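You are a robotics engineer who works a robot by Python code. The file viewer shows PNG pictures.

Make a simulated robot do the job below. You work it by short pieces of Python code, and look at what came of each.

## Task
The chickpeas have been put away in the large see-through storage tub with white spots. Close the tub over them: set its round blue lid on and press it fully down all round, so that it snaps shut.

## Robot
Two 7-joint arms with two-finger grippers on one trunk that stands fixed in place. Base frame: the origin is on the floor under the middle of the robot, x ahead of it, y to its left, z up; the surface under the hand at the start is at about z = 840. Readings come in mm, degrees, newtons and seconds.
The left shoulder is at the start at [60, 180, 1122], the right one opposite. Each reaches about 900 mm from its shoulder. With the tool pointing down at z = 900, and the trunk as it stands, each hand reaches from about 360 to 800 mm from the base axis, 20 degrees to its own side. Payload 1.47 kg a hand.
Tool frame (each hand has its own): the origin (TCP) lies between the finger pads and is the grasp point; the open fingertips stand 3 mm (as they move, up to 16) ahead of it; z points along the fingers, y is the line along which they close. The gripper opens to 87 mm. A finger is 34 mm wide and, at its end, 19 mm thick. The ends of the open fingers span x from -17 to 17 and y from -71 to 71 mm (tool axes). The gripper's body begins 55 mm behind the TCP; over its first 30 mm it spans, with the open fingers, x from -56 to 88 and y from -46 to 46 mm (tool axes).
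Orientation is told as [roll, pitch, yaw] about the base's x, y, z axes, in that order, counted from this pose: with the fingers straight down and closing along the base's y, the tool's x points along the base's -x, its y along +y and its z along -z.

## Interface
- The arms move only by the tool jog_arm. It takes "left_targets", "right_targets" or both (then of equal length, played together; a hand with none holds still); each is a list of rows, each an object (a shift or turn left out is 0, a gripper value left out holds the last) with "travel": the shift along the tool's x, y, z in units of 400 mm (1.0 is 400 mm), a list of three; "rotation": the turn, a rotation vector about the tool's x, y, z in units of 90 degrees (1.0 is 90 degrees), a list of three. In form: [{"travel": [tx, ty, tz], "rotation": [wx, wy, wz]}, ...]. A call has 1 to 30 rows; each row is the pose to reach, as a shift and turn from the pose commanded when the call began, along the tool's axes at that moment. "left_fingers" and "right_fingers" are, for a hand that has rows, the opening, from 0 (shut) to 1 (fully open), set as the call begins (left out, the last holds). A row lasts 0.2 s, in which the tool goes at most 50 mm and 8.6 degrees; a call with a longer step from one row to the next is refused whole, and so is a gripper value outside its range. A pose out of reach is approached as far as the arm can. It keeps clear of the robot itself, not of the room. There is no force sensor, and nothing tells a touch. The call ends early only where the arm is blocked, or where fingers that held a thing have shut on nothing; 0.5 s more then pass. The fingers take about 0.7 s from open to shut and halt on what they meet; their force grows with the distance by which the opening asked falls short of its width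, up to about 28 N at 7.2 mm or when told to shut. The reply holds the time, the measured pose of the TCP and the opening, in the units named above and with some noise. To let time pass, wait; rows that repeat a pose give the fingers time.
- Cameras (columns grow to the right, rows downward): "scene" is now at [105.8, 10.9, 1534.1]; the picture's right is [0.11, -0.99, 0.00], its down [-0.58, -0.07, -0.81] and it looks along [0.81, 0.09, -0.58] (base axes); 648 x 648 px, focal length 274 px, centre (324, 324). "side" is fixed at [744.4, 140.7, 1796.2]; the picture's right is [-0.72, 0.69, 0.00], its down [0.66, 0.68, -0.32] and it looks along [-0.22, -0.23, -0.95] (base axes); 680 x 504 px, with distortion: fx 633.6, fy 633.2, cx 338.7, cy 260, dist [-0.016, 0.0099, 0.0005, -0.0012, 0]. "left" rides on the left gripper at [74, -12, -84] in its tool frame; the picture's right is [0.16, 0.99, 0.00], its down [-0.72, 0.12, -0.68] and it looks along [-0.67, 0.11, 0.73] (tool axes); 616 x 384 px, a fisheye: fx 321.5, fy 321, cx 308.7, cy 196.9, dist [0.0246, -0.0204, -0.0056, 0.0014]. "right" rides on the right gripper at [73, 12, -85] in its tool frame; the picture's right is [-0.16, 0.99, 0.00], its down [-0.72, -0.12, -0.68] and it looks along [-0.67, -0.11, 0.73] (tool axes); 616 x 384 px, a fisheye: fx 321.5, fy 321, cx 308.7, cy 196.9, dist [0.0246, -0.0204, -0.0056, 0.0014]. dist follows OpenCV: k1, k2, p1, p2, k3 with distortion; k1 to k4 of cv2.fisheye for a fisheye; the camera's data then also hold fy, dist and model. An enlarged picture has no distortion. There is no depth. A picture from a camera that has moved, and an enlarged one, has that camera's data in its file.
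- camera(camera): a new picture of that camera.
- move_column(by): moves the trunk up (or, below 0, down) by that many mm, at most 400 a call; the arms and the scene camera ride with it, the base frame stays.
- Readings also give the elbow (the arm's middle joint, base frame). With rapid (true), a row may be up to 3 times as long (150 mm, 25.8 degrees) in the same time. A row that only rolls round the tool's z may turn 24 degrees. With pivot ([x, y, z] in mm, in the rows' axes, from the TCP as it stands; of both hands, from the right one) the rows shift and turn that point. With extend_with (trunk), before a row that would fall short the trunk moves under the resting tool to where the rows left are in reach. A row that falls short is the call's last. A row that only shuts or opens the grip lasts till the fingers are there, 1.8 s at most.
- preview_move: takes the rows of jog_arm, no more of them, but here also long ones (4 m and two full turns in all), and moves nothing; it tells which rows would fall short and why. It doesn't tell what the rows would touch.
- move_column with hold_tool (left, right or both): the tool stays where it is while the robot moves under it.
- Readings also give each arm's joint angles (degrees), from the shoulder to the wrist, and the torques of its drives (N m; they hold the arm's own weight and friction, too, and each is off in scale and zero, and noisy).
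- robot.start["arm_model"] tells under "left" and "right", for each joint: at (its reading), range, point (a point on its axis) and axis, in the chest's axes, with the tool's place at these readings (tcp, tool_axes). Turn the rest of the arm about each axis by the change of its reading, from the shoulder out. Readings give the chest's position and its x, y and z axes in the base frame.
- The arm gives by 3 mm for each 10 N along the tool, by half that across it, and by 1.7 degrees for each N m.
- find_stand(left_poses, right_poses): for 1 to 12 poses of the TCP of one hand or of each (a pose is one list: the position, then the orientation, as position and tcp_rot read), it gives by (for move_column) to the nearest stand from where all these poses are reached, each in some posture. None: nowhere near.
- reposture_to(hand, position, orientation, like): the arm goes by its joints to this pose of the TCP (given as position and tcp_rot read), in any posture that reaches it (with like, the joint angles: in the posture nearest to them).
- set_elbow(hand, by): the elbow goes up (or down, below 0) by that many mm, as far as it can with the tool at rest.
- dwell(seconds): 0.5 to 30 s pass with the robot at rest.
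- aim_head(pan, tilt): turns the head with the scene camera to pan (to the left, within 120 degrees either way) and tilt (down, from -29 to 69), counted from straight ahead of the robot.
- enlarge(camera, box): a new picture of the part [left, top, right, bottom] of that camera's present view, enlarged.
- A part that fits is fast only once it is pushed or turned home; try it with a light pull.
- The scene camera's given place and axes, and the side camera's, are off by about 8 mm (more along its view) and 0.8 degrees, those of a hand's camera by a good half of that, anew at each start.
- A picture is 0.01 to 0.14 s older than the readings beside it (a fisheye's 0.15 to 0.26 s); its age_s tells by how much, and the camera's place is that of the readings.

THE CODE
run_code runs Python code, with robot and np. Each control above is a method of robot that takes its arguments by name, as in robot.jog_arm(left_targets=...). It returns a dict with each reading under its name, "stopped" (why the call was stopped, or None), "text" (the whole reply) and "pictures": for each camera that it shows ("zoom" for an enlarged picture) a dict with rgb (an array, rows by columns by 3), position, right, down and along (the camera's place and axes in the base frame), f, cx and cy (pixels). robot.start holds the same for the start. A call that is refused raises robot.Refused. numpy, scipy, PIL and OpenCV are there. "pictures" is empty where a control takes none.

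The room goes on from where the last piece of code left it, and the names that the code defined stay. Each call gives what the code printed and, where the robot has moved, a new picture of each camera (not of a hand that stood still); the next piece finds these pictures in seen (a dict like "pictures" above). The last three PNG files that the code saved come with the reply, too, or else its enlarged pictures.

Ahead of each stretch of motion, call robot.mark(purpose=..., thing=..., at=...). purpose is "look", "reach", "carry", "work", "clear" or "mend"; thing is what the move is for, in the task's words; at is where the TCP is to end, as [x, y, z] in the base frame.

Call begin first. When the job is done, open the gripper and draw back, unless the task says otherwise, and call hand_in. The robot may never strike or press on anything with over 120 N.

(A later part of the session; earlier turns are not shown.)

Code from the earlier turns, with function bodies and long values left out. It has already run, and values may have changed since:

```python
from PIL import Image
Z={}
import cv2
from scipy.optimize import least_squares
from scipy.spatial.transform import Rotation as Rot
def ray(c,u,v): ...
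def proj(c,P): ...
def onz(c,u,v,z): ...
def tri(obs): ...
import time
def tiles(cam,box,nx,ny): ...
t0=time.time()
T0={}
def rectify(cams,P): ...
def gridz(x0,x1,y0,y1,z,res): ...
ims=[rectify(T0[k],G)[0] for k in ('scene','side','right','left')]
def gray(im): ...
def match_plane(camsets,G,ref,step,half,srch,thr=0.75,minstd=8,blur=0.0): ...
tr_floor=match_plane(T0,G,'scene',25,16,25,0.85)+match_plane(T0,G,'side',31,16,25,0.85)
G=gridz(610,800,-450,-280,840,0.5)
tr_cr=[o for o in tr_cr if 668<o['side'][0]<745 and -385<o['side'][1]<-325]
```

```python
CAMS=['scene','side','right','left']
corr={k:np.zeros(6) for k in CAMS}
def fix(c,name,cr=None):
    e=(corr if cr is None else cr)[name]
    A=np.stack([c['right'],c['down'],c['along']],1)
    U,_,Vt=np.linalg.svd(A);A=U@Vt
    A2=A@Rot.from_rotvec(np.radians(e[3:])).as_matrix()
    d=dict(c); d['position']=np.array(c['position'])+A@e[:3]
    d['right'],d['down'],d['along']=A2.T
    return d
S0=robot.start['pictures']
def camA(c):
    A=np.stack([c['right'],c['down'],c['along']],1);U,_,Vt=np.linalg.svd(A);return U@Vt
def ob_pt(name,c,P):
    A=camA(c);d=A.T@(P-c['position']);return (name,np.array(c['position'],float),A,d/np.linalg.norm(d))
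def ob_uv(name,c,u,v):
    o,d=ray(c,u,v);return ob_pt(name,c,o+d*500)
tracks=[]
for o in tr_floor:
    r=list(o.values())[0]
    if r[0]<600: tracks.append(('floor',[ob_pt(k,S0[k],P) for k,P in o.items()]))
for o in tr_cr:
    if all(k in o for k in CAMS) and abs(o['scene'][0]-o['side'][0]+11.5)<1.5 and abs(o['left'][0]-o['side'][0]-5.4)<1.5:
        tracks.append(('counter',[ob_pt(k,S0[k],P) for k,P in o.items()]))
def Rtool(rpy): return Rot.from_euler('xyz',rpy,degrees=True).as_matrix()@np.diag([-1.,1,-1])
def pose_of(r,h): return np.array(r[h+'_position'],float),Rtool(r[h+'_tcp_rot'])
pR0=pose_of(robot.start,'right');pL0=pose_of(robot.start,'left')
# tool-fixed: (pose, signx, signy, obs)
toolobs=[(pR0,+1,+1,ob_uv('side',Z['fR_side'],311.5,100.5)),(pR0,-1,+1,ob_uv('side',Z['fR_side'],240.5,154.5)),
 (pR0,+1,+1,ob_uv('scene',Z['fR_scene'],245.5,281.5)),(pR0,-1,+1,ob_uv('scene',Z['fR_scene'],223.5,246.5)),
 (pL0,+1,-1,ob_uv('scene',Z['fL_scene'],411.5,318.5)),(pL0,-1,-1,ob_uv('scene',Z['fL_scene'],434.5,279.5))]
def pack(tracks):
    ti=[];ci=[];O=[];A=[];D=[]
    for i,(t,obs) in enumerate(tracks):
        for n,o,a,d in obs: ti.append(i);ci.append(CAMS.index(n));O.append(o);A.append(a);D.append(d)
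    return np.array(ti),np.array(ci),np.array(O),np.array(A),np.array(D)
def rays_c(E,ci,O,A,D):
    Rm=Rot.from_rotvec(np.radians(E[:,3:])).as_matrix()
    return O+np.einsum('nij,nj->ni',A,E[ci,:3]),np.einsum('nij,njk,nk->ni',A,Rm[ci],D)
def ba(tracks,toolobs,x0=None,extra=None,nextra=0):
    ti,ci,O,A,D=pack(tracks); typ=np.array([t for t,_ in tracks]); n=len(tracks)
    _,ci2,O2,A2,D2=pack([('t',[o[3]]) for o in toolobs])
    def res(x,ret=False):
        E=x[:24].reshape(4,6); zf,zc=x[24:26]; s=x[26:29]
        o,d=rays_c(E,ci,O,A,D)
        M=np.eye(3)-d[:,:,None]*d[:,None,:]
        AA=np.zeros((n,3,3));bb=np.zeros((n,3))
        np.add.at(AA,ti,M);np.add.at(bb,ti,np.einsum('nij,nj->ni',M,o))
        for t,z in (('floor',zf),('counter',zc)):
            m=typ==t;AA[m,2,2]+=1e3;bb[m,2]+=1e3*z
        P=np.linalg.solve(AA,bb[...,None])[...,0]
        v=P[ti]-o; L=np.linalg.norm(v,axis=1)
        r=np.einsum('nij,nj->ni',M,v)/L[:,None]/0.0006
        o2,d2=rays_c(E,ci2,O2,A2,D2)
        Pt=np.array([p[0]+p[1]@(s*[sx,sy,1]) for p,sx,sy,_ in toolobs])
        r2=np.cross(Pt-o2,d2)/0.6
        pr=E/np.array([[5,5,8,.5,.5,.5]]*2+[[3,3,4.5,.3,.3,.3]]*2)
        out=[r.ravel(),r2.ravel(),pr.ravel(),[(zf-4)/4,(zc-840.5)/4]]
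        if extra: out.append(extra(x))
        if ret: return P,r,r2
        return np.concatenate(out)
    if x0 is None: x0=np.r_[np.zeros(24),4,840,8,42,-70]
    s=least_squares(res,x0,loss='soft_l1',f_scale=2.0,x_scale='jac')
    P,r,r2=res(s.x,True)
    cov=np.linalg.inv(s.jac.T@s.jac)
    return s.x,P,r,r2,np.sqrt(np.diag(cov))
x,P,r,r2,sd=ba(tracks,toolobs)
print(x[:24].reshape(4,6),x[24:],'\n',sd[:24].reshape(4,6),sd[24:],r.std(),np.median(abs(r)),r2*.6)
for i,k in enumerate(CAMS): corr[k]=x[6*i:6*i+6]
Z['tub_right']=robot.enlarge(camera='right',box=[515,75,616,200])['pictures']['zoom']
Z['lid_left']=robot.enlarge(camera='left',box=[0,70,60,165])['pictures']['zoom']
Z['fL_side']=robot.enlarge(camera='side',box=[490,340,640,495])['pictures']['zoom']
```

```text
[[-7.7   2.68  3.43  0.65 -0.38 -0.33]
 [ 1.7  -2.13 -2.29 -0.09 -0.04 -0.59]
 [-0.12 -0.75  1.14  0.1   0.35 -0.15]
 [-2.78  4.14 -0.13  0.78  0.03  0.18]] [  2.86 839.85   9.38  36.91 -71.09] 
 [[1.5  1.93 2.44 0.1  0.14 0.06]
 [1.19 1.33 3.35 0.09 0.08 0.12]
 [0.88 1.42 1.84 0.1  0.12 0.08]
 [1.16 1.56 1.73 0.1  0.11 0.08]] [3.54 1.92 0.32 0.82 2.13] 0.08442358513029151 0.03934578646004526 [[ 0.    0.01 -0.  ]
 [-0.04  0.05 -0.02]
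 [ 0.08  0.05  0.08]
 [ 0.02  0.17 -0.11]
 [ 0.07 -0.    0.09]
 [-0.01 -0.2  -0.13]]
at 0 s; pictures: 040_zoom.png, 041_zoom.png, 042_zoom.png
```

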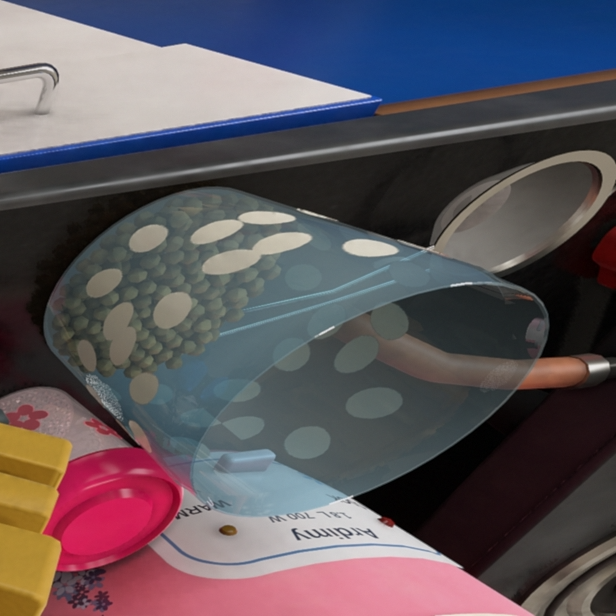

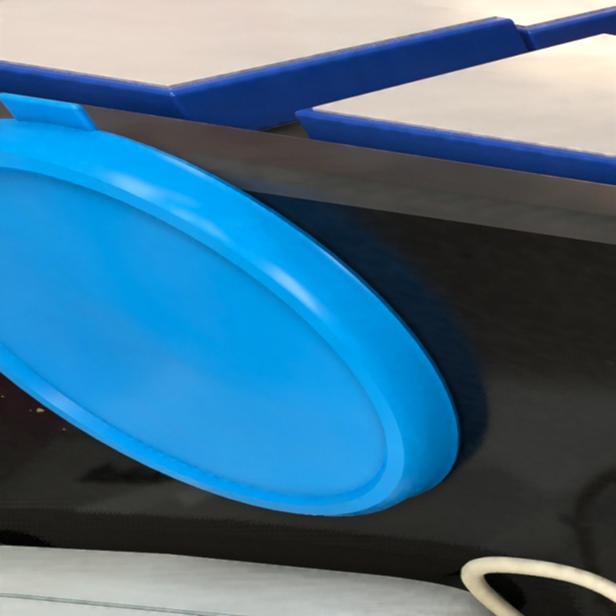

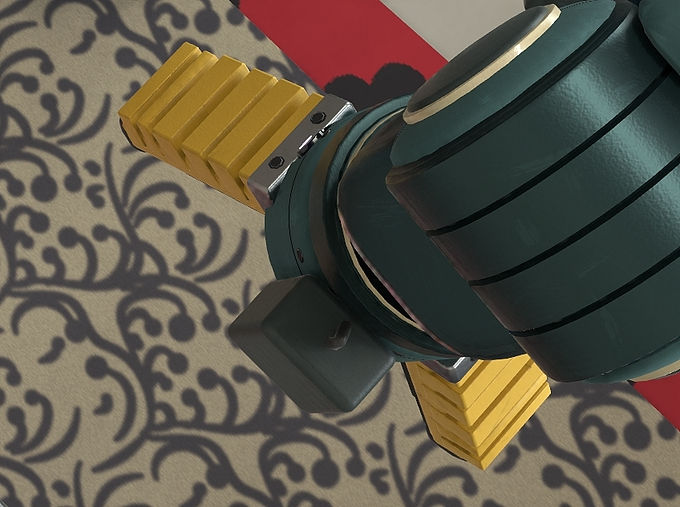

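```python
toolobs+= [(pL0,+1,-1,ob_uv('side',Z['fL_side'],318.5,117.8)),(pL0,-1,-1,ob_uv('side',Z['fL_side'],277,162.5))]
x,P,r,r2,sd=ba(tracks,toolobs,x)
print(x[:24].reshape(4,6),x[24:],'\n',sd[24:],r.std(),abs(r2*.6).max())
for i,k in enumerate(CAMS): corr[k]=x[6*i:6*i+6]
xba=x
def C(k): return fix(Z[k],k.split('_')[1])
def circ(cx,cy,z,r,n=360):
    a=np.linspace(0,2*np.pi,n,endpoint=False);return np.stack([cx+r*np.cos(a),cy+r*np.sin(a),np.full(n,z)],1)
def fit_circle(obs,x0):
    cs={k:C(k) for k in obs}
    def res(p):
        return np.array([np.linalg.norm(onz(cs[k],u+.5,v+.5,p[2])[:2]-p[:2])-p[3] for k,pts in obs.items() for u,v in pts])
    s=least_squares(res,x0,loss='soft_l1');return s.x,s.fun
tub,f=fit_circle({'tub_side':[(88,290),(325,52),(565,295),(160,115),(495,125),(190,505),(470,505)],
 'tub_scene':[(153,208),(340,84),(507,205),(335,317),(240,298),(440,293)],
 'tub_right':[(548,325),(470,283),(192,475),(345,503),(325,331)],
 'tub_left':[(205,243),(300,255),(415,310),(490,420)]},[700,140,1010,62])
print('tub rim',tub,f)
tb,f=fit_circle({'tub_scene':[(335,562),(250,541),(440,535)],'tub_right':[(44,325),(210,187),(110,229)],'tub_left':[(360,66),(460,110),(290,83)]},[700,140,842,55])
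print('tub base',tb,f)
li,f=fit_circle({'lid_side':[(163,250),(497,230),(335,89),(325,405)],'lid_scene':[(147,260),(380,441),(270,166),(513,365)],'lid_right':[(120,345),(305,194),(483,335),(295,507)]},[700,-230,860,60])
print('lid ring inner',li,f)
lo,f=fit_circle({'lid_side':[(150,255),(510,230),(325,418),(340,77)],'lid_scene':[(133,262),(380,452),(523,365)],'lid_right':[(106,345),(305,180),(497,335)]},[700,-230,860,60])
print('lid ring outer',lo,f)
for k,pts in {'lid_scene':[(260,474),(440,492),(180,422)],'lid_right':[(200,167),(380,152),(130,235)],'lid_side':[(320,441),(230,412),(470,375)],'lid_left':[(240,188),(400,322),(455,410)]}.items():
    print(k,[round(np.linalg.norm(onz(C(k),u+.5,v+.5,x[25]+.5)[:2]-li[:2]),1) for u,v in pts])
print('tab',tri([(C('tab_side'),317,134),(C('tab_scene'),404,400),(C('tab_right'),241,247),(C('lid_left'),79,106)]))
print('tab',tri([(C('tab_side'),405,225),(C('tab_scene'),281,388),(C('tab_right'),353,231),(C('lid_left'),0,96)]))
print('tab root',tri([(C('tab_scene'),399,363),(C('tab_right'),245,285),(C('lid_left'),96,130)]))
print('tab root',tri([(C('tab_scene'),275,351),(C('tab_right'),356,269),(C('lid_left'),14,118)]))
print('edge',[onz(C('lid_side'),u,v,x[25]-4) for u,v in [(328,0),(680,373)]])
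```

```text
[[-8.8   2.41  3.17  0.65 -0.28 -0.3 ]
 [ 1.03 -1.72 -2.88 -0.07 -0.02 -0.5 ]
 [-0.16 -0.65  0.61  0.1   0.26 -0.1 ]
 [-2.69  4.67  0.46  0.79 -0.05  0.23]] [  2.28 839.77   9.37  36.8  -71.43] 
 [3.49 1.94 0.27 0.75 2.09] 0.08552497989829211 0.30111751624787075
tub rim [702.36 160.38 981.68  64.24] [-0.65 -0.72  0.41  0.05  0.4   0.1   0.76  0.28 -2.12  0.93 -0.12 -2.94
  2.57 -1.28 -0.17 -0.67  1.28  0.37  0.78 -0.48 -0.65  0.49]
tub base [702.01 159.79 843.38  55.63] [ 0.04  1.85  1.78  0.02  0.04 -0.99  0.05 -1.36 -0.43]
lid ring inner [ 700.59 -230.88  859.21   61.39] [ 0.    0.18 -0.4   0.05  0.05 -0.2   0.2   2.13  0.01 -0.5   0.3  -0.86]
lid ring outer [ 700.77 -230.73  859.69   66.16] [-0.24  0.31  0.01 -0.33  0.1  -0.06  0.56  0.11 -0.35 -0.07]
lid_scene [np.float64(70.6), np.float64(71.0), np.float64(70.4)]
lid_right [np.float64(70.1), np.float64(69.9), np.float64(68.6)]
lid_side [np.float64(70.3), np.float64(69.7), np.float64(68.1)]
lid_left [np.float64(71.7), np.float64(69.6), np.float64(70.4)]
tab (array([ 627.63, -242.47,  830.71]), [np.float64(5.9408551500868), np.float64(3.9502164914887996), np.float64(0.8406776189525812), np.float64(6.440775419504212)])
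tab (array([ 620.28, -219.37,  851.32]), [np.float64(5.164382570277497), np.float64(3.9703424323016963), np.float64(0.9419350353332889), np.float64(5.698582908963334)])
tab root (array([ 639.39, -243.8 ,  825.7 ]), [np.float64(4.725301262368488), np.float64(1.9530170787352201), np.float64(3.0478005309266445)])
tab root (array([ 623.17, -218.65,  856.72]), [np.float64(4.136141304701692), np.float64(2.4194266408076994), np.float64(2.096444483803244)])
edge [array([ 636.82, -318.22,  835.77]), array([ 637.1 , -111.56,  835.77])]
at 0 s; pictures: none, as the robot has not moved
```

```python
print('tab',tri([(C('tab_side'),317,134),(C('tab_scene'),404,400),(C('tab_right'),241,247),(C('lid_left'),0,96)]))
print('tab',tri([(C('tab_side'),405,225),(C('tab_scene'),281,388),(C('tab_right'),353,231),(C('lid_left'),79,106)]))
print('tab root',tri([(C('tab_scene'),399,363),(C('tab_right'),245,285),(C('lid_left'),14,118)]))
print('tab root',tri([(C('tab_scene'),275,351),(C('tab_right'),356,269),(C('lid_left'),96,130)]))
def snap(c,P,w=8,sig=1.2):
    uv=proj(c,P); t=np.roll(uv,-1,0)-np.roll(uv,1,0); t/=np.linalg.norm(t,axis=1)[:,None]; n=np.stack([t[:,1],-t[:,0]],1)
    im=cv2.GaussianBlur(c['rgb'].astype(np.float32),(0,0),sig)
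    s=np.arange(-w,w+.01,.25)
    pts=uv[:,None,:]+s[None,:,None]*n[:,None,:]
    pr=cv2.remap(im,(pts[...,0]-.5).astype(np.float32),(pts[...,1]-.5).astype(np.float32),cv2.INTER_CUBIC)
    g=np.linalg.norm(pr[:,4:]-pr[:,:-4],axis=2); k=g.argmax(1)
    H,W=im.shape[:2]
    ok=(k>0)&(k<g.shape[1]-1)&(uv[:,0]>w)&(uv[:,0]<W-w)&(uv[:,1]>w)&(uv[:,1]<H-w)&(g.max(1)>2.5)
    return pts[np.arange(len(k)),k+2][ok]
def onz_many(c,uv,z):
    d=((uv[:,0]-c['cx'])/c['f'])[:,None]*c['right']+((uv[:,1]-c['cy'])/c['f'])[:,None]*c['down']+c['along']
    return c['position']+d*((z-c['position'][2])/d[:,2])[:,None]
def auto_circle(cs,p,ws=(10,6,4)):
    p=np.array(p,float)
    for w in ws:
        E=[snap(c,circ(*p),w) for c in cs]
        f=lambda p:np.concatenate([np.linalg.norm(onz_many(c,e,p[2])[:,:2]-p[:2],axis=1)-p[3] for c,e in zip(cs,E)])
        s=least_squares(f,p,loss='cauchy',f_scale=.4);p=s.x
    return p,np.median(abs(s.fun))
def overlay(c,curves,col=(255,0,0)):
    im=c['rgb'].copy()
    for P in curves:
        for u,v in proj(c,P):
            if 0<=u<im.shape[1] and 0<=v<im.shape[0]: cv2.circle(im,(int(u),int(v)),1,col,-1)
    return im
def sheet(ims,name):
    h=max(i.shape[0] for i in ims)
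    Image.fromarray(np.hstack([np.pad(i,((0,h-i.shape[0]),(0,0),(0,0))) for i in ims])).save(name)
tub,e=auto_circle([C(k) for k in('tub_side','tub_scene','tub_right')],tub);print(tub,e)
li,e=auto_circle([C(k) for k in('lid_side','lid_scene','lid_right')],li,(4,3));print(li,e)
sheet([overlay(C(k),[circ(*tub,n=60),circ(*tb,n=40)]) for k in('tub_side','tub_scene','tub_right')],'a.png')
sheet([overlay(C(k),[circ(*li,n=60),circ(*lo,n=60),circ(li[0],li[1],840.3,70.2,n=60)]) for k in('lid_side','lid_scene','lid_left')],'b.png')
```

```text
tab (array([ 623.94, -241.58,  841.32]), [np.float64(0.22417356142701553), np.float64(0.219062737365999), np.float64(0.13878980006880728), np.float64(0.21131502977822184)])
tab (array([ 623.84, -220.  ,  841.11]), [np.float64(0.5017467311056297), np.float64(0.1890710029875464), np.float64(0.2550211842763026), np.float64(0.370124501966751)])
tab root (array([ 630.73, -241.7 ,  842.28]), [np.float64(0.23563537158415299), np.float64(0.28603813464782263), np.float64(0.5004169610661198)])
tab root (array([ 631.19, -220.  ,  841.33]), [np.float64(0.3379070287339355), np.float64(0.3493382824860209), np.float64(0.6799314959835767)])
[702.75 160.49 980.98  63.58] 0.30981293818872047
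[ 700.55 -230.85  859.78   61.6 ] 0.09888943430149055
at 0 s; pictures: a.png, b.png
```

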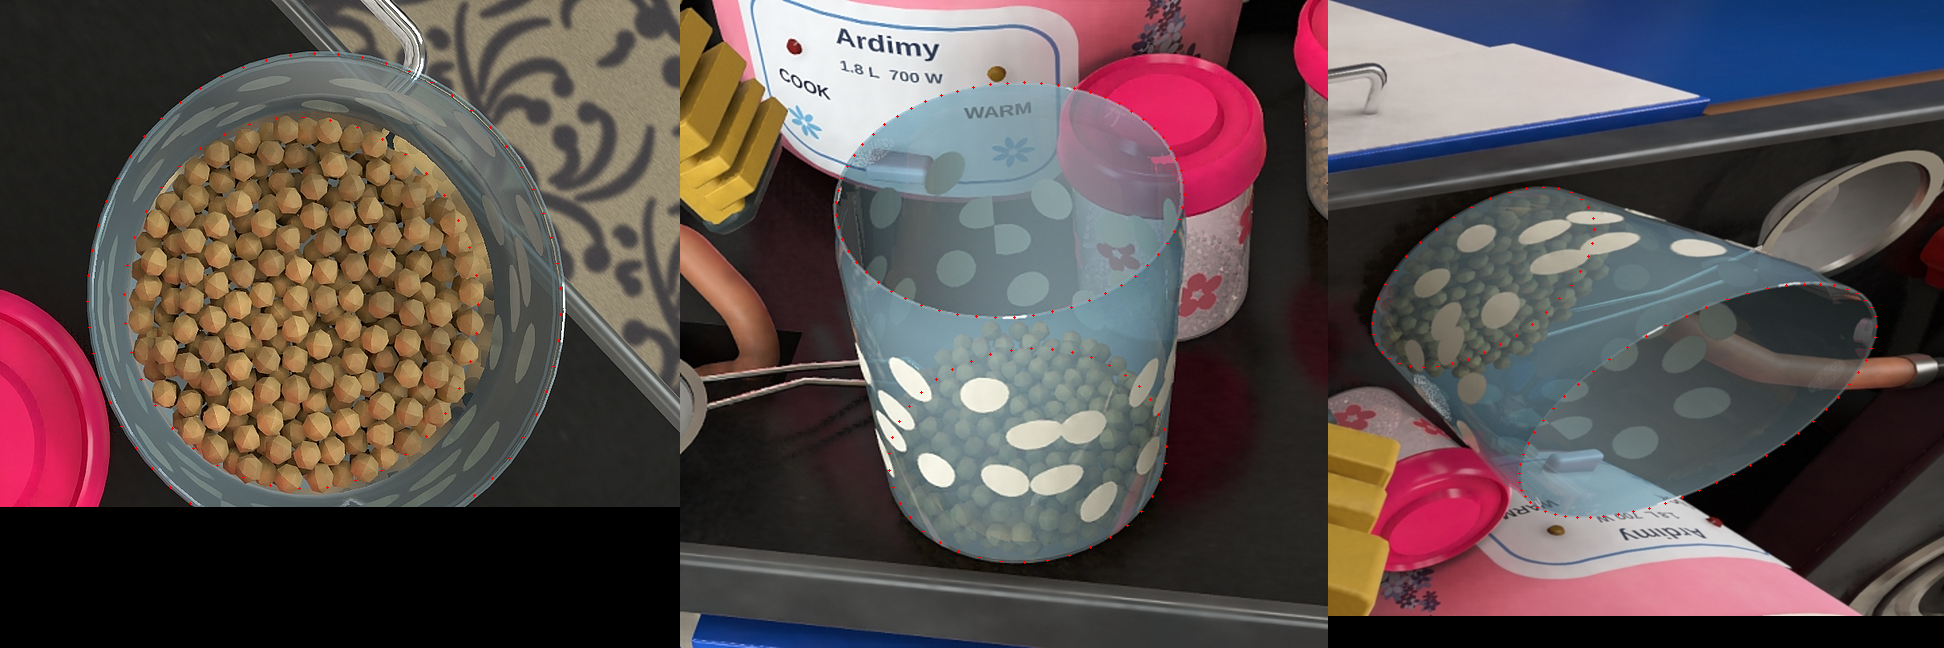

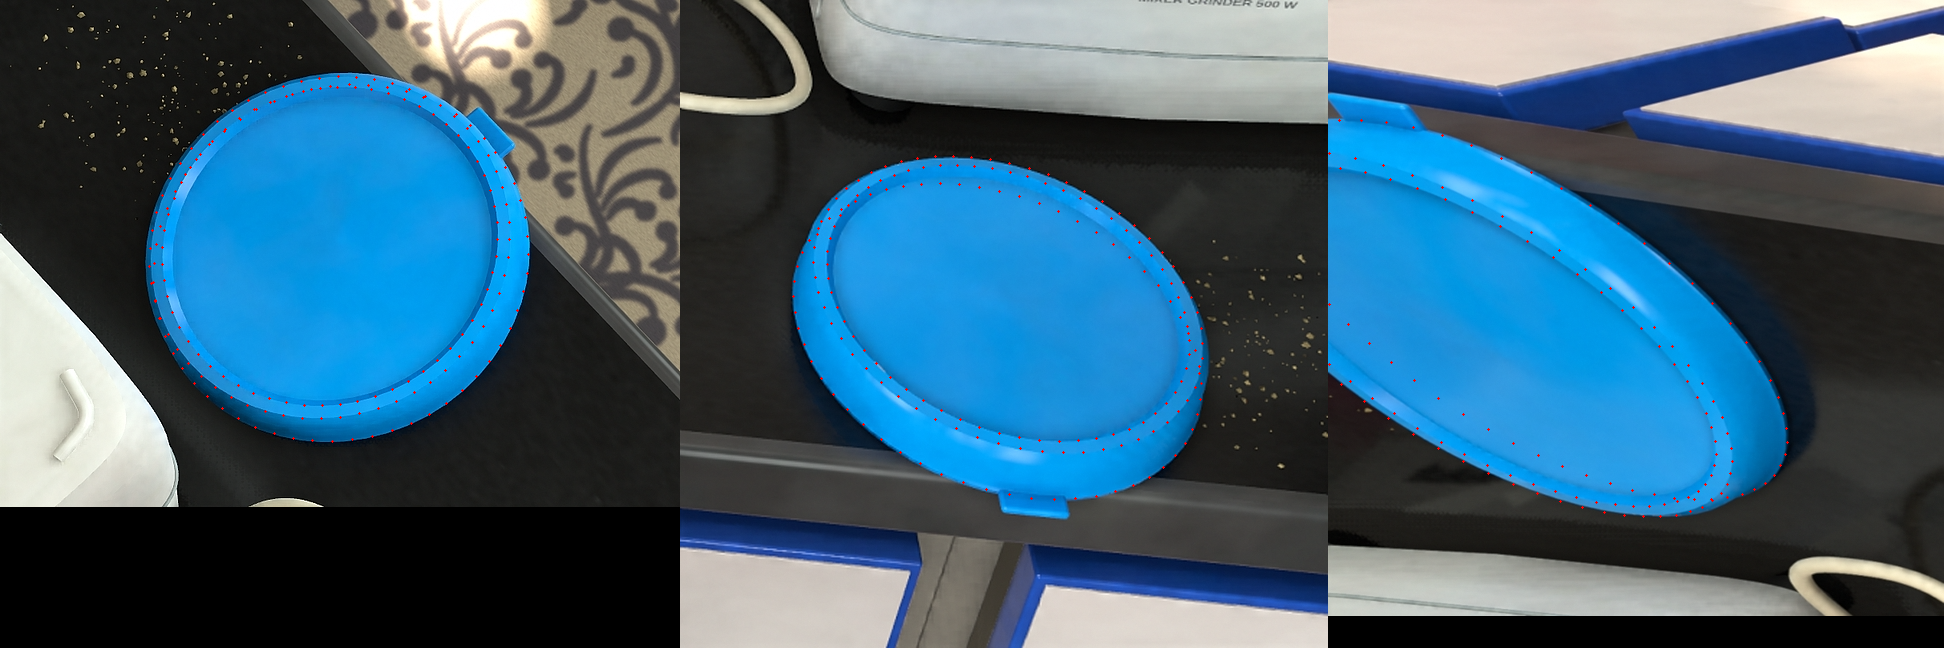

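```python
Z['f1_right']=robot.enlarge(camera='right',box=[360,120,560,340])['pictures']['zoom']
Z['f2_right']=robot.enlarge(camera='right',box=[80,165,250,360])['pictures']['zoom']
Z['f3_scene']=robot.enlarge(camera='scene',box=[448,335,480,367])['pictures']['zoom']
def rpy_of(Rm): return Rot.from_matrix(Rm@np.diag([-1.,1,-1])).as_euler('xyz',degrees=True)
def Rh(yaw,pitch,side):
    # tool z horizontal at this yaw, pitched up by pitch; side=+1: camera on the left (tool y up)
    z=np.array([1.,0,0]);xx=np.array([0,side*1.,0]);R0=np.stack([xx,np.cross(z,xx),z],1)
    return Rot.from_euler('z',yaw,degrees=True).as_matrix()@Rot.from_euler('y',-pitch,degrees=True).as_matrix()@R0
def row(p0,R0,p,R):
    return {'travel':[float(v) for v in R0.T@(np.array(p)-p0)/400],'rotation':[float(v) for v in Rot.from_matrix(R0.T@R).as_rotvec(degrees=True)/90]}
for side in (1,-1):
    rows=[row(*pR0,p,R) for p,R in [([540,-231,900],Rh(0,-10,side)),([615,-231,841],Rh(0,0,side)),([620,-150,1000],Rh(5,0,side)),([628,115,1010],Rh(32,0,side)),([628,115,965],Rh(32,0,side)),([575,80,965],Rh(32,0,side))]]
    print(side,robot.preview_move(right_targets=rows)['text'])
print(robot.preview_move(left_targets=[row(*pL0,[702,160,1040],pL0[1]),row(*pL0,[702,160,980],pL0[1])])['text'])
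```

```text
1 every row is in reach
-1 every row is in reach
every row is in reach
at 0 s; pictures: scene, side, 043_zoom.png, 044_zoom.png, 045_zoom.png
```

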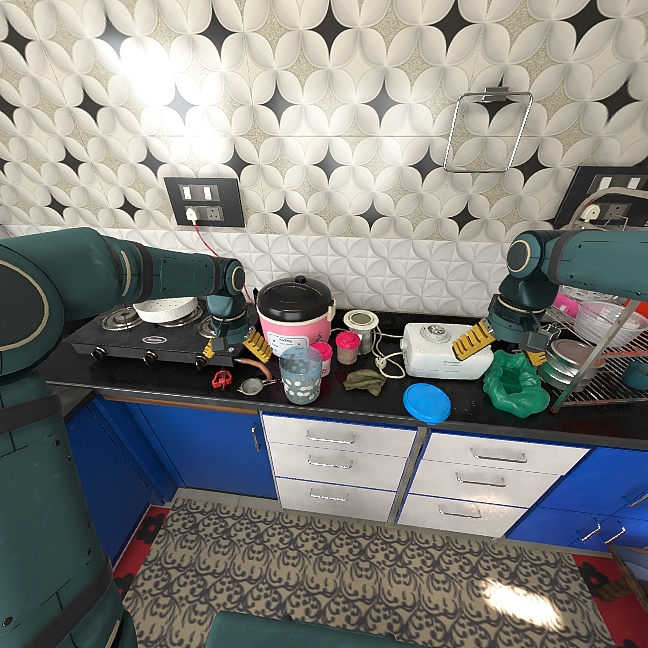

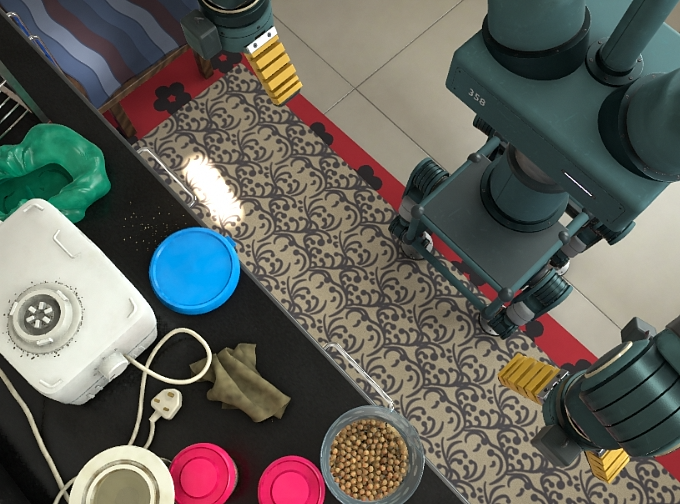

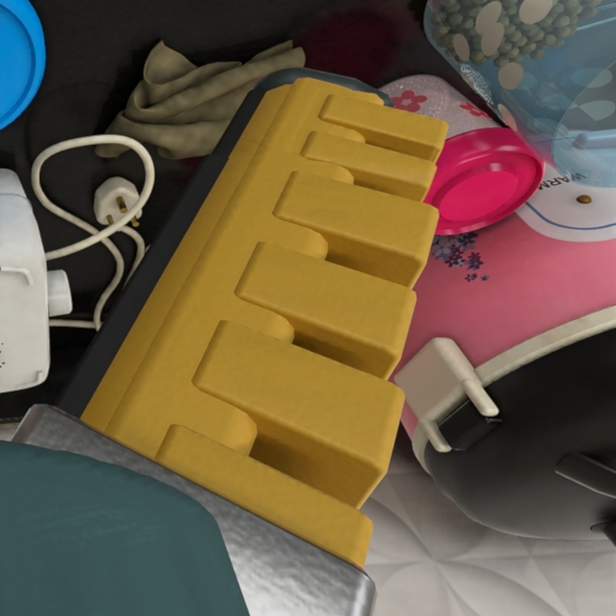

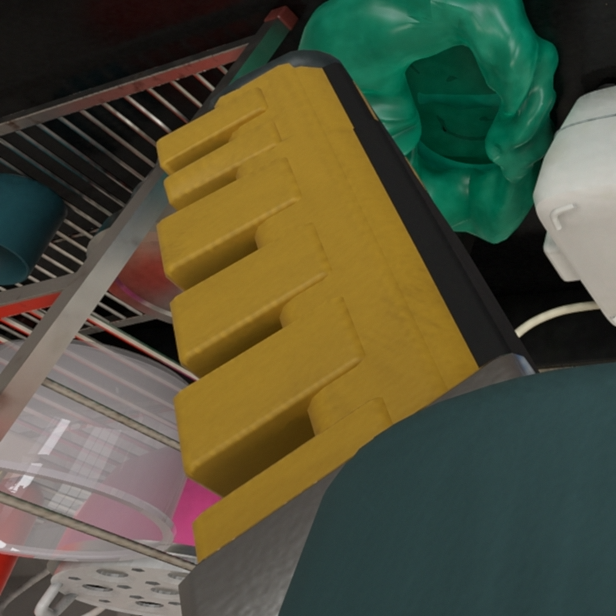

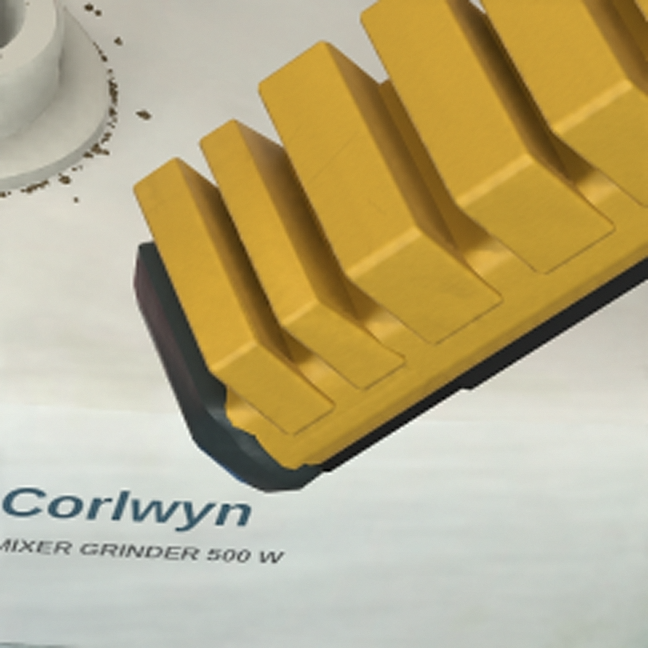

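```python
def totool(pose,P): return (np.asarray(P)-pose[0])@pose[1]
def onplane(c,u,v,p,n):
    o,d=ray(c,u,v);return o+d*((p-o)@n)/(d@n)
for nm,a,b in [('padend',(322,467),(265,92)),('step',(467,386),(230,160)),('rib1',(293,432),(329,95)),('rib2',(334,409),(320,114)),('ribtop',(208,362),(447,121)),('tipside',(270,491),(270,74))]:
    Pp,e=tri([(C('f3_scene'),*a),(C('f1_right'),*b)]);print(nm,totool(pR0,Pp),e[0])
for k,pts in (('f1_right',[(60,405),(213,155),(250,92),(270,74),(300,68),(80,420)]),('f2_right',[(530,362),(382,122),(343,68),(330,53),(480,367)])):
    print(k,[totool(pR0,onplane(C(k),u,v,pR0[0]+pR0[1][:,0]*16,pR0[1][:,0])) for u,v in pts])
for nm,a,b in [('tipnear',(196,440),(468,390)),('tipfar',(135,292),(362,467)),('ribtop near',(208,362),(478,357)),('ribtop far',(134,187),(362,453))]:
    Pp,e=tri([(C('f3_scene'),*a),(C('fR_side'),*b)]);print(nm,totool(pR0,Pp),e[0])
AM=robot.start['arm_model']
def fk(h,q,chest=(29.9,0.3,1122.0)):
    m=AM[h];R=np.eye(3);t=np.zeros(3);pts=[]
    for i in range(7):
        a=np.array(m['axis'][i]);a=a/np.linalg.norm(a);p=np.array(m['point'][i])
        Ri=Rot.from_rotvec(a*np.radians(q[i]-m['at'][i])).as_matrix()
        pts.append(R@p+t+chest)
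        t=R@(p-Ri@p)+t;R=R@Ri
    return R@np.array(m['tcp'])+t+chest,R@np.array(m['tool_axes']).T,pts
def ik(h,q0,p,R):
    rg=np.array(AM[h]['range'])
    def f(q):
        a,b,_=fk(h,q);return np.r_[a-p,Rot.from_matrix(R.T@b).as_rotvec(degrees=True)*4,(q-q0)*.02]
    return least_squares(f,q0,bounds=(rg[:,0],rg[:,1])).x
from scipy.spatial.transform import Slerp
for side in (1,-1):
    q=np.array(AM['right']['at']);pp,RR=pR0
    for p,R in [([560,-231,860],Rh(0,-5,side)),([615,-231,841],Rh(0,0,side)),([620,-150,1000],Rh(5,0,side)),([628,115,965],Rh(32,0,side)),([575,80,965],Rh(32,0,side))]:
        sl=Slerp([0,1],Rot.from_matrix([RR,R]))
        for s in np.linspace(0,1,9)[1:]: q=ik('right',q,pp+(np.array(p)-pp)*s,sl(s).as_matrix())
        pp,RR=np.array(p,float),R
        print(side,p,q.round(),fk('right',q)[2][3].round())
```

```text
padend [13.57 57.65 -0.53] 0.13203661890191223
step [ 14.92  46.95 -15.46] 0.5419709805240418
rib1 [16.01 63.15 -6.88] 0.22850260601835617
rib2 [ 16.3   60.02 -10.99] 0.14827291443876692
ribtop [ 15.17  74.13 -14.79] 0.6047148060296502
tipside [12.09 61.16  5.33] 0.22690612681173217
f1_right [array([ 16.  ,  18.84, -49.78]), array([ 16.  ,  44.58, -16.12]), array([16.  , 53.94, -3.57]), array([16.  , 58.16,  0.18]), array([16.  , 62.55,  0.72]), array([ 16.  ,  20.39, -51.49])]
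f2_right [array([ 16.  , -16.49, -50.56]), array([ 16.  , -42.85, -16.75]), array([ 16.  , -52.98,  -4.77]), array([ 16.  , -56.53,  -0.91]), array([ 16.  , -21.07, -50.66])]
tipnear [14.28 72.17 -3.5 ] 0.08916519600821084
tipfar [-14.67  70.31  -1.47] 0.7309140082546649
ribtop near [ 16.08  74.6  -16.42] 0.29471350567319854
ribtop far [-17.    74.02 -14.88] 0.02926695242545431
1 [560, -231, 860] [  14.   65.   -9.  124.  163.   95. -104.] [ 393. -305. 1206.]
1 [615, -231, 841] [  14.   70.   -8.  110.  163.   93. -103.] [ 403. -296. 1172.]
1 [620, -150, 1000] [  33.   55.   32.  125.  164.   77. -133.] [ 337. -387. 1239.]
1 [628, 115, 965] [  11.   74.   33.  107.  158.   64. -136.] [ 416. -249. 1173.]
1 [575, 80, 965] [  15.   70.   32.  120.  156.   71. -138.] [ 406. -280. 1183.]
-1 [560, -231, 860] [ -43.  113.  -65.  124. -151.   86.  154.] [ 325.   60. 1043.]
-1 [615, -231, 841] [ -38.  114.  -67.  110. -147.   81.  149.] [ 339.   38. 1028.]
-1 [620, -150, 1000] [ -56.  100.  -75.  125. -163.   76.  155.] [ 289.  105. 1146.]
-1 [628, 115, 965] [ -71.  105.  -68.  107. -164.   71.  150.] [ 206.  156. 1129.]
-1 [575, 80, 965] [ -75.  105.  -65.  120. -162.   80.  151.] [ 183.  165. 1130.]
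at 0 s; pictures: none, as the robot has not moved
```

```python
r=robot.preview_move(right_targets=[row(*pR0,[560,-231,860],Rh(0,0,1))]);print({k:v for k,v in r.items() if k!='pictures'})
q0=np.array(AM['right']['at'])
hand_pts=np.array([[sx*17,sy*y,z] for sx in(1,-1) for sy in (1,-1) for y,z in ((61,5),(75,-15))]+[[88,sy*30,z] for sy in(1,-1) for z in (-65,-110)]+[[-56,sy*25,-70] for sy in (1,-1)])
for end in ([560,-231,850],[545,-231,870]):
    q1=ik('right',np.array([5,65,-15,124,-17,-95,76.]),np.array(end,float),Rh(0,0,1));print(end,q1)
    for s in np.linspace(0,1,16):
        p,R,pts=fk('right',q0+(q1-q0)*s);H=p+hand_pts@R.T
        cl=np.min(np.hypot(np.maximum(623-H[:,0],0),np.maximum(H[:,2]-861,0)))
        print(round(s,2),p.round(),R[:,2],'clear',round(cl),pts[3].round())
```

```text
{'stopped': None, 'text': 'every row is in reach', 'every row is in reach': ''}
[560, -231, 850] [  11.04   69.75  -13.38  120.36  -15.75 -102.63   79.44]
0.0 [ 516. -244. 1196.] [ 0.  0. -1.] clear 342 [ 186. -281. 1450.]
0.07 [ 550. -238. 1155.] [ 0.1   0.02 -0.99] clear 296 [ 208. -278. 1442.]
0.13 [ 580. -232. 1117.] [ 0.2   0.04 -0.98] clear 252 [ 229. -276. 1432.]
0.2 [ 605. -227. 1080.] [ 0.3   0.06 -0.95] clear 206 [ 250. -274. 1420.]
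0.27 [ 626. -222. 1045.] [ 0.4   0.08 -0.91] clear 162 [ 270. -273. 1407.]
0.33 [ 643. -219. 1012.] [ 0.49  0.1  -0.86] clear 122 [ 289. -272. 1392.]
0.4 [ 655. -216.  982.] [ 0.58  0.12 -0.81] clear 85 [ 307. -272. 1376.]
0.47 [ 662. -214.  955.] [ 0.66  0.13 -0.74] clear 52 [ 323. -272. 1359.]
0.53 [ 665. -213.  931.] [ 0.73  0.14 -0.67] clear 22 [ 339. -273. 1340.]
0.6 [ 663. -213.  910.] [ 0.8   0.14 -0.58] clear 0 [ 353. -273. 1320.]
0.67 [ 656. -214.  892.] [ 0.86  0.13 -0.49] clear 0 [ 366. -275. 1299.]
0.73 [ 645. -216.  877.] [ 0.91  0.12 -0.4 ] clear 0 [ 377. -276. 1277.]
0.8 [ 630. -219.  865.] [ 0.95  0.1  -0.3 ] clear 1 [ 387. -278. 1254.]
0.87 [ 611. -222.  857.] [ 0.98  0.07 -0.2 ] clear 17 [ 395. -279. 1231.]
0.93 [ 587. -227.  852.] [ 0.99  0.04 -0.1 ] clear 36 [ 401. -281. 1207.]
1.0 [ 560. -231.  850.] [ 1.  0. -0.] clear 58 [ 406. -283. 1182.]
[545, -231, 870] [  10.47   66.84  -13.76  125.18  -16.1  -104.44   78.96]
0.0 [ 516. -244. 1196.] [ 0.  0. -1.] clear 342 [ 186. -281. 1450.]
0.07 [ 549. -238. 1155.] [ 0.1   0.02 -0.99] clear 296 [ 207. -278. 1442.]
0.13 [ 577. -232. 1116.] [ 0.2   0.04 -0.98] clear 252 [ 227. -276. 1433.]
0.2 [ 601. -226. 1080.] [ 0.3   0.07 -0.95] clear 207 [ 247. -274. 1422.]
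0.27 [ 621. -222. 1045.] [ 0.4   0.09 -0.91] clear 164 [ 266. -273. 1410.]
0.33 [ 636. -218. 1013.] [ 0.49  0.11 -0.86] clear 124 [ 284. -273. 1396.]
0.4 [ 646. -214.  984.] [ 0.58  0.12 -0.81] clear 88 [ 301. -273. 1381.]
0.47 [ 652. -212.  958.] [ 0.66  0.14 -0.74] clear 56 [ 317. -273. 1365.]
0.53 [ 653. -211.  935.] [ 0.73  0.14 -0.66] clear 27 [ 332. -274. 1347.]
0.6 [ 650. -211.  916.] [ 0.8   0.15 -0.58] clear 3 [ 346. -275. 1329.]
0.67 [ 643. -212.  900.] [ 0.86  0.14 -0.49] clear 0 [ 359. -276. 1309.]
0.73 [ 631. -214.  887.] [ 0.91  0.13 -0.4 ] clear 2 [ 370. -278. 1289.]
0.8 [ 615. -217.  878.] [ 0.95  0.1  -0.3 ] clear 16 [ 380. -279. 1268.]
0.87 [ 595. -221.  872.] [ 0.98  0.08 -0.2 ] clear 32 [ 389. -281. 1246.]
0.93 [ 572. -226.  870.] [ 0.99  0.04 -0.1 ] clear 51 [ 396. -283. 1223.]
1.0 [ 545. -231.  870.] [ 1.  0. -0.] clear 73 [ 401. -285. 1200.]
at 0 s; pictures: scene, side
```

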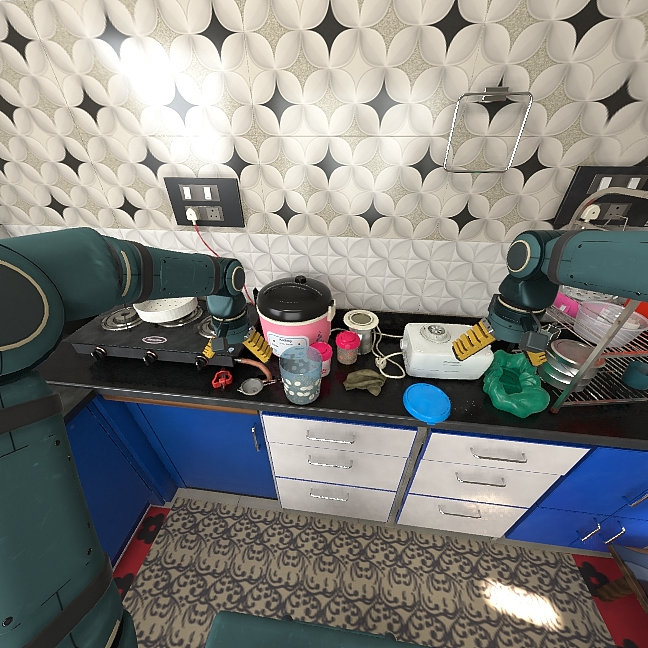

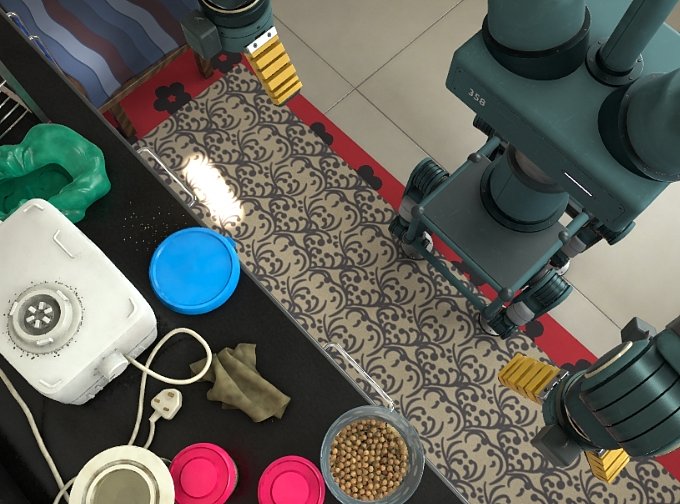

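```python
cmd={'right':(pR0[0].copy(),pR0[1].copy()),'left':(pL0[0].copy(),pL0[1].copy())}
def show(r,hs=('right',)):
    print('t',r['clock'],'stopped',r['stopped'],'chest',r['chest position'])
    for h in hs: print(h,r[h+'_position'],r[h+'_tcp_rot'],'w',r[h+'_gripper_width'],'q',r[h+'_joint angles'],'tau',r[h+'_joint torques'])
def jog(right=None,left=None,rf=None,lf=None,preview=False):
    global last
    kw={}
    if right: kw['right_targets']=[row(*cmd['right'],p,R) for p,R in right]
    if left: kw['left_targets']=[row(*cmd['left'],p,R) for p,R in left]
    if preview: return robot.preview_move(**kw)['text']
    if rf is not None: kw['right_fingers']=rf
    if lf is not None: kw['left_fingers']=lf
    r=robot.jog_arm(**kw)
    for h,pth in(('right',right),('left',left)):
        if pth: cmd[h]=(np.array(pth[-1][0],float),pth[-1][1])
    if r['stopped']: print('STOP',r['text'])
    last=r
    return r
def ease(n):
    t=np.arange(1,n+1)/n; return .35*t+.65*(t*t*(3-2*t))
def bez(P,s):
    P=[np.array(p,float) for p in P]
    while len(P)>1: P=[a+(b-a)*s for a,b in zip(P[:-1],P[1:])]
    return P[0]
def steps(h,pth):
    pp=[cmd[h]]+list(pth)
    return max(np.linalg.norm(a[0]-b[0]) for a,b in zip(pp[:-1],pp[1:])),max(np.degrees(Rot.from_matrix(a[1].T@b[1]).magnitude()) for a,b in zip(pp[:-1],pp[1:]))
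end=np.array([580,-230.8,843.]);Rg=Rh(0,0,1)
q1=ik('right',np.array([5,65,-15,124,-17,-95,76.]),end,Rg)
path=[]
for s in ease(22):
    R=Rot.from_matrix(fk('right',q0+(q1-q0)*s)[1]).as_matrix()
    path.append((bez([pR0[0],[560,-235,1050],[555,-228,865],end],s),R))
path[-1]=(end,Rg)
print(steps('right',path))
q=q0.copy()
for p,R in path:
    q=ik('right',q,p,R);print(p.round(),q.round())
print(jog(right=path,preview=True))
```

```text
(np.float64(25.967942045097924), np.float64(7.526183109960353))
[ 519. -244. 1187.] [-10.  14.  -8.  96. -19.  70.  10.]
[ 522. -243. 1175.] [-10.  14.  -8.  98. -19.  65.  12.]
[ 526. -242. 1159.] [ -9.  14.  -9. 101. -19.  59.  15.]
[ 530. -241. 1141.] [ -9.  14.  -9. 105. -20.  52.  18.]
[ 534. -240. 1121.] [ -9.  14. -10. 109. -20.  44.  21.]
[ 538. -239. 1098.] [ -8.  14. -12. 113. -20.  35.  25.]
[ 542. -238. 1074.] [ -8.  15. -13. 117. -20.  25.  28.]
[ 546. -236. 1049.] [ -8.  17. -15. 121. -20.  13.  32.]
[ 549. -235. 1023.] [ -6.  20. -16. 124. -18.   2.  34.]
[ 552. -234.  998.] [ -3.  24. -15. 127. -17. -10.  36.]
[ 555. -233.  973.] [  1.  28. -13. 129. -17. -22.  39.]
[ 558. -232.  949.] [  5.  33. -11. 130. -17. -34.  43.]
[ 560. -231.  928.] [  8.  38.  -9. 131. -18. -45.  46.]
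[ 563. -231.  908.] [ 12.  43.  -7. 130. -18. -55.  49.]
[ 565. -231.  892.] [ 15.  48.  -6. 129. -19. -64.  52.]
[ 567. -230.  878.] [ 18.  53.  -4. 127. -20. -71.  54.]
[ 570. -230.  866.] [ 20.  57.  -2. 125. -21. -77.  57.]
[ 572. -230.  858.] [ 22.  61.  -1. 123. -22. -83.  59.]
[ 574. -230.  851.] [ 24.  64.   0. 121. -23. -87.  61.]
[ 577. -230.  847.] [ 25.  66.   1. 119. -24. -90.  63.]
[ 579. -231.  844.] [ 26.  68.   2. 118. -25. -92.  64.]
[ 580. -231.  843.] [ 26.  69.   3. 116. -26. -94.  65.]
every row is in reach
at 0 s; pictures: scene, side
```

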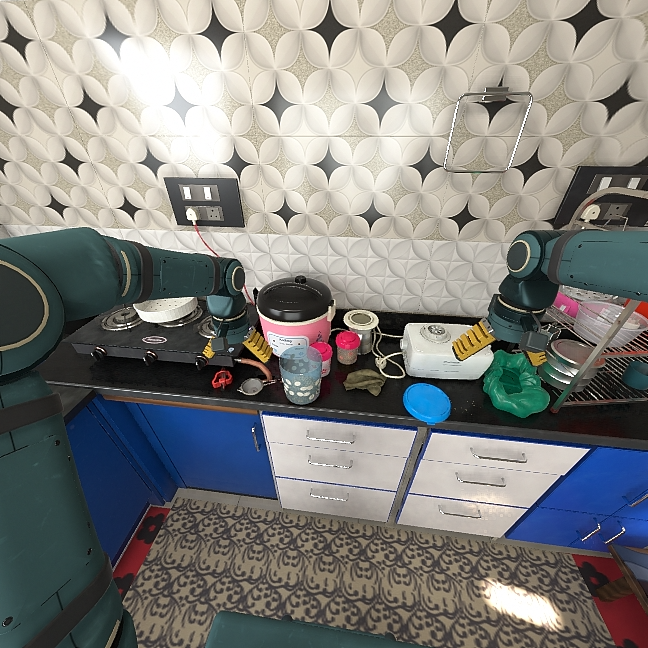

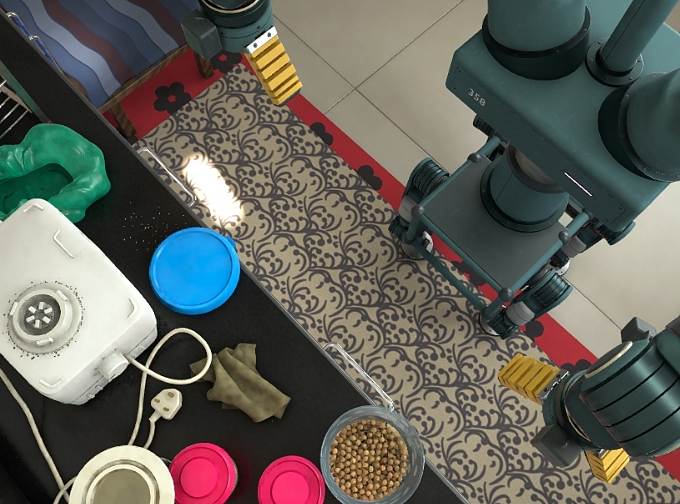

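```python
robot.mark(purpose='reach',thing='round blue lid',at=[614,-231,841])
r=jog(right=path,rf=14/87);show(r)
r1=r
print(pose_of(r,'right'))
Z['p1_right']=robot.enlarge(camera='right',box=[210,40,410,240])['pictures']['zoom']
Z['p1_side']=robot.enlarge(camera='side',box=[200,165,320,275])['pictures']['zoom']
Z['p1_scene']=robot.enlarge(camera='scene',box=[398,400,473,475])['pictures']['zoom']
```

```text
t 4.9 stopped None chest [29.8, 0.6, 1122.6]
right [580.6, -230.4, 843.5] [90.0, -0.1, -90.0] w 15.5 q [26.8, 69.4, 3.2, 116.3, -25.6, -93.7, 64.7] tau [-7.18, -25.77, 4.46, -0.47, -0.72, -0.75, 0.01]
(array([ 580.6, -230.4,  843.5]), array([[-0.,  0.,  1.],
       [ 1.,  0.,  0.],
       [-0.,  1., -0.]]))
at 5 s; pictures: scene, right, side, 055_zoom.png, 056_zoom.png, 057_zoom.png
```

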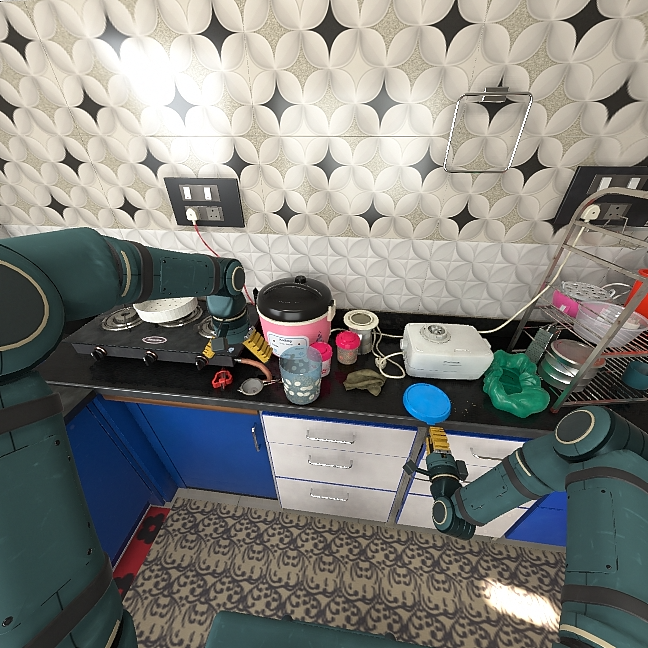

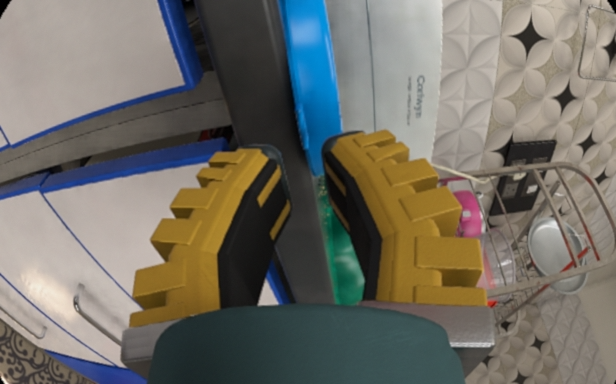

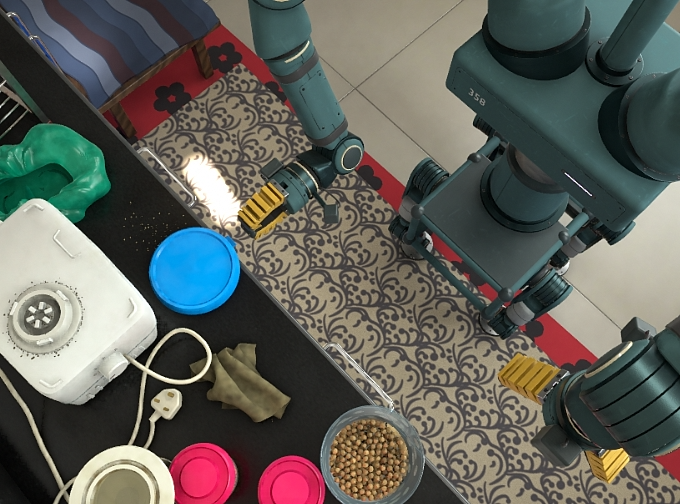

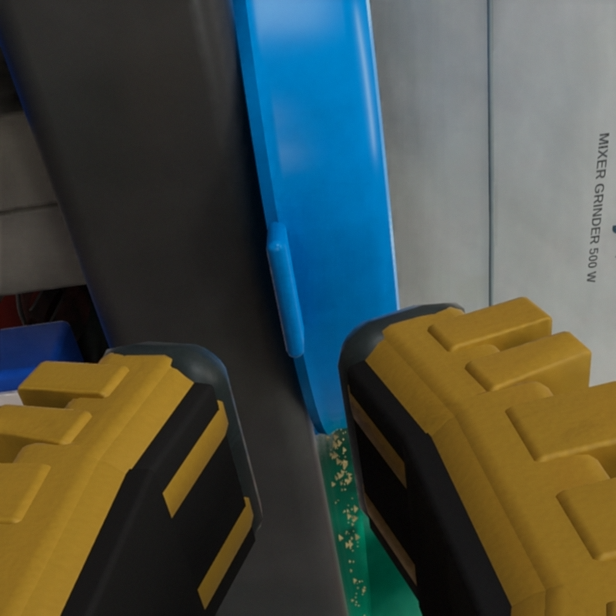

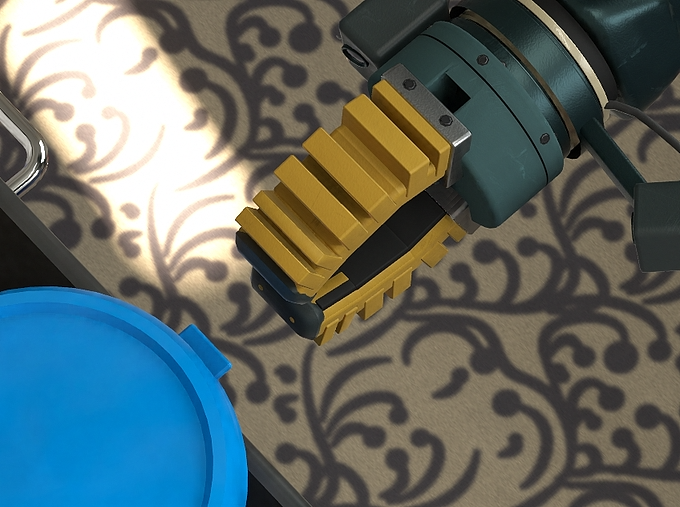

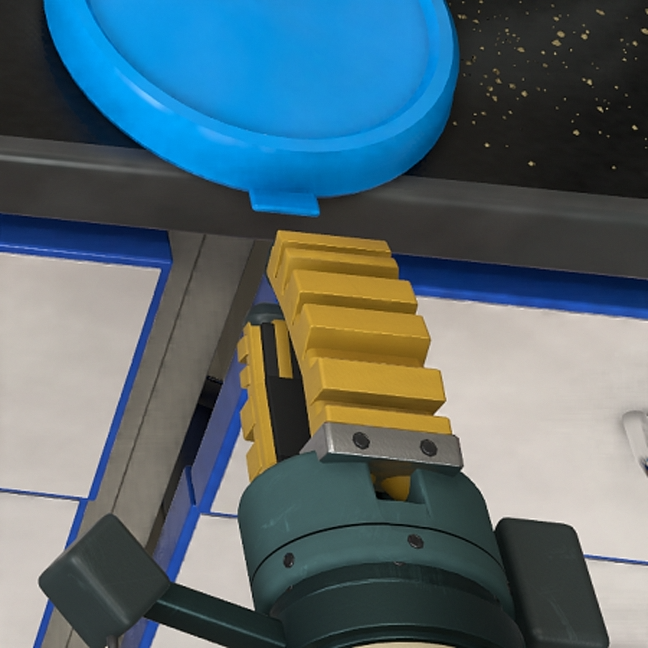

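```python
p1=pose_of(r1,'right')
def tp(k,pose,u,v,xx): return totool(pose,onplane(C(k),u+.5,v+.5,pose[0]+pose[1][:,0]*xx,pose[1][:,0]))
print('tab pred',proj(C('p1_right'),np.array([[623.9,-220,841.2],[623.9,-241.6,841.3],[631,-220,841.5]])))
print('lower',[tp('p1_right',p1,u,v,15) for u,v in [(62,612),(132,468),(195,383),(215,387),(222,365),(195,345),(110,350)]])
print('upper',[tp('p1_right',p1,u,v,15) for u,v in [(510,600),(432,434),(365,362),(348,368),(343,345),(365,322),(455,304)]])
print('strip',[tp('p1_right',p1,u,v,12) for u,v in [(163,492),(219,401)]])
Z['p1a_right']=robot.enlarge(camera='right',box=[240,115,370,255])['pictures']['zoom']
Z['p1a_side']=robot.enlarge(camera='side',box=[228,195,283,245])['pictures']['zoom']
print(tri([(C('p1_side'),410,85.5),(C('p1_scene'),429.5,447.5)]),tri([(C('p1_side'),445.5,121.5),(C('p1_scene'),361.5,440.5)]))
print(tri([(C('p1_side'),484,60.5),(C('p1_scene'),416,541.5)]),tri([(C('p1_side'),546.5,139.5),(C('p1_scene'),289.5,560.5)]))
```

```text
tab pred [[282.85 242.36]
 [304.38 356.31]
 [285.42 221.31]]
lower [array([ 15.  , -20.87, -32.05]), array([ 15.  , -17.03, -12.62]), array([ 15.  , -11.36,   1.71]), array([15.  , -8.81,  0.38]), array([15.  , -8.27,  4.75]), array([ 15.  , -12.12,   9.98]), array([ 15.  , -23.49,  11.46])]
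upper [array([ 15.  ,  19.42, -35.81]), array([ 15.  ,  15.29, -12.89]), array([15.  ,  9.03,  1.54]), array([15.  ,  7.  ,  0.78]), array([15.  ,  6.58,  5.65]), array([15.  ,  9.47, 10.07]), array([15.  , 20.73, 11.42])]
strip [array([ 12.  , -14.25, -13.71]), array([12.  , -9.09,  1.62])]
(array([ 517.37, -240.84,  882.36]), [np.float64(0.24678246794529832), np.float64(0.24678246794548322)]) (array([ 517.47, -222.23,  882.01]), [np.float64(0.05069622100370204), np.float64(0.05069622100378855)])
(array([ 491.19, -232.12,  877.8 ]), [np.float64(0.1872667414520974), np.float64(0.1872667414521993)]) (array([ 491.11, -201.35,  860.86]), [np.float64(0.29189234438419137), np.float64(0.2918923443841548)])
at 5 s; pictures: 059_zoom.png, 060_zoom.png
```

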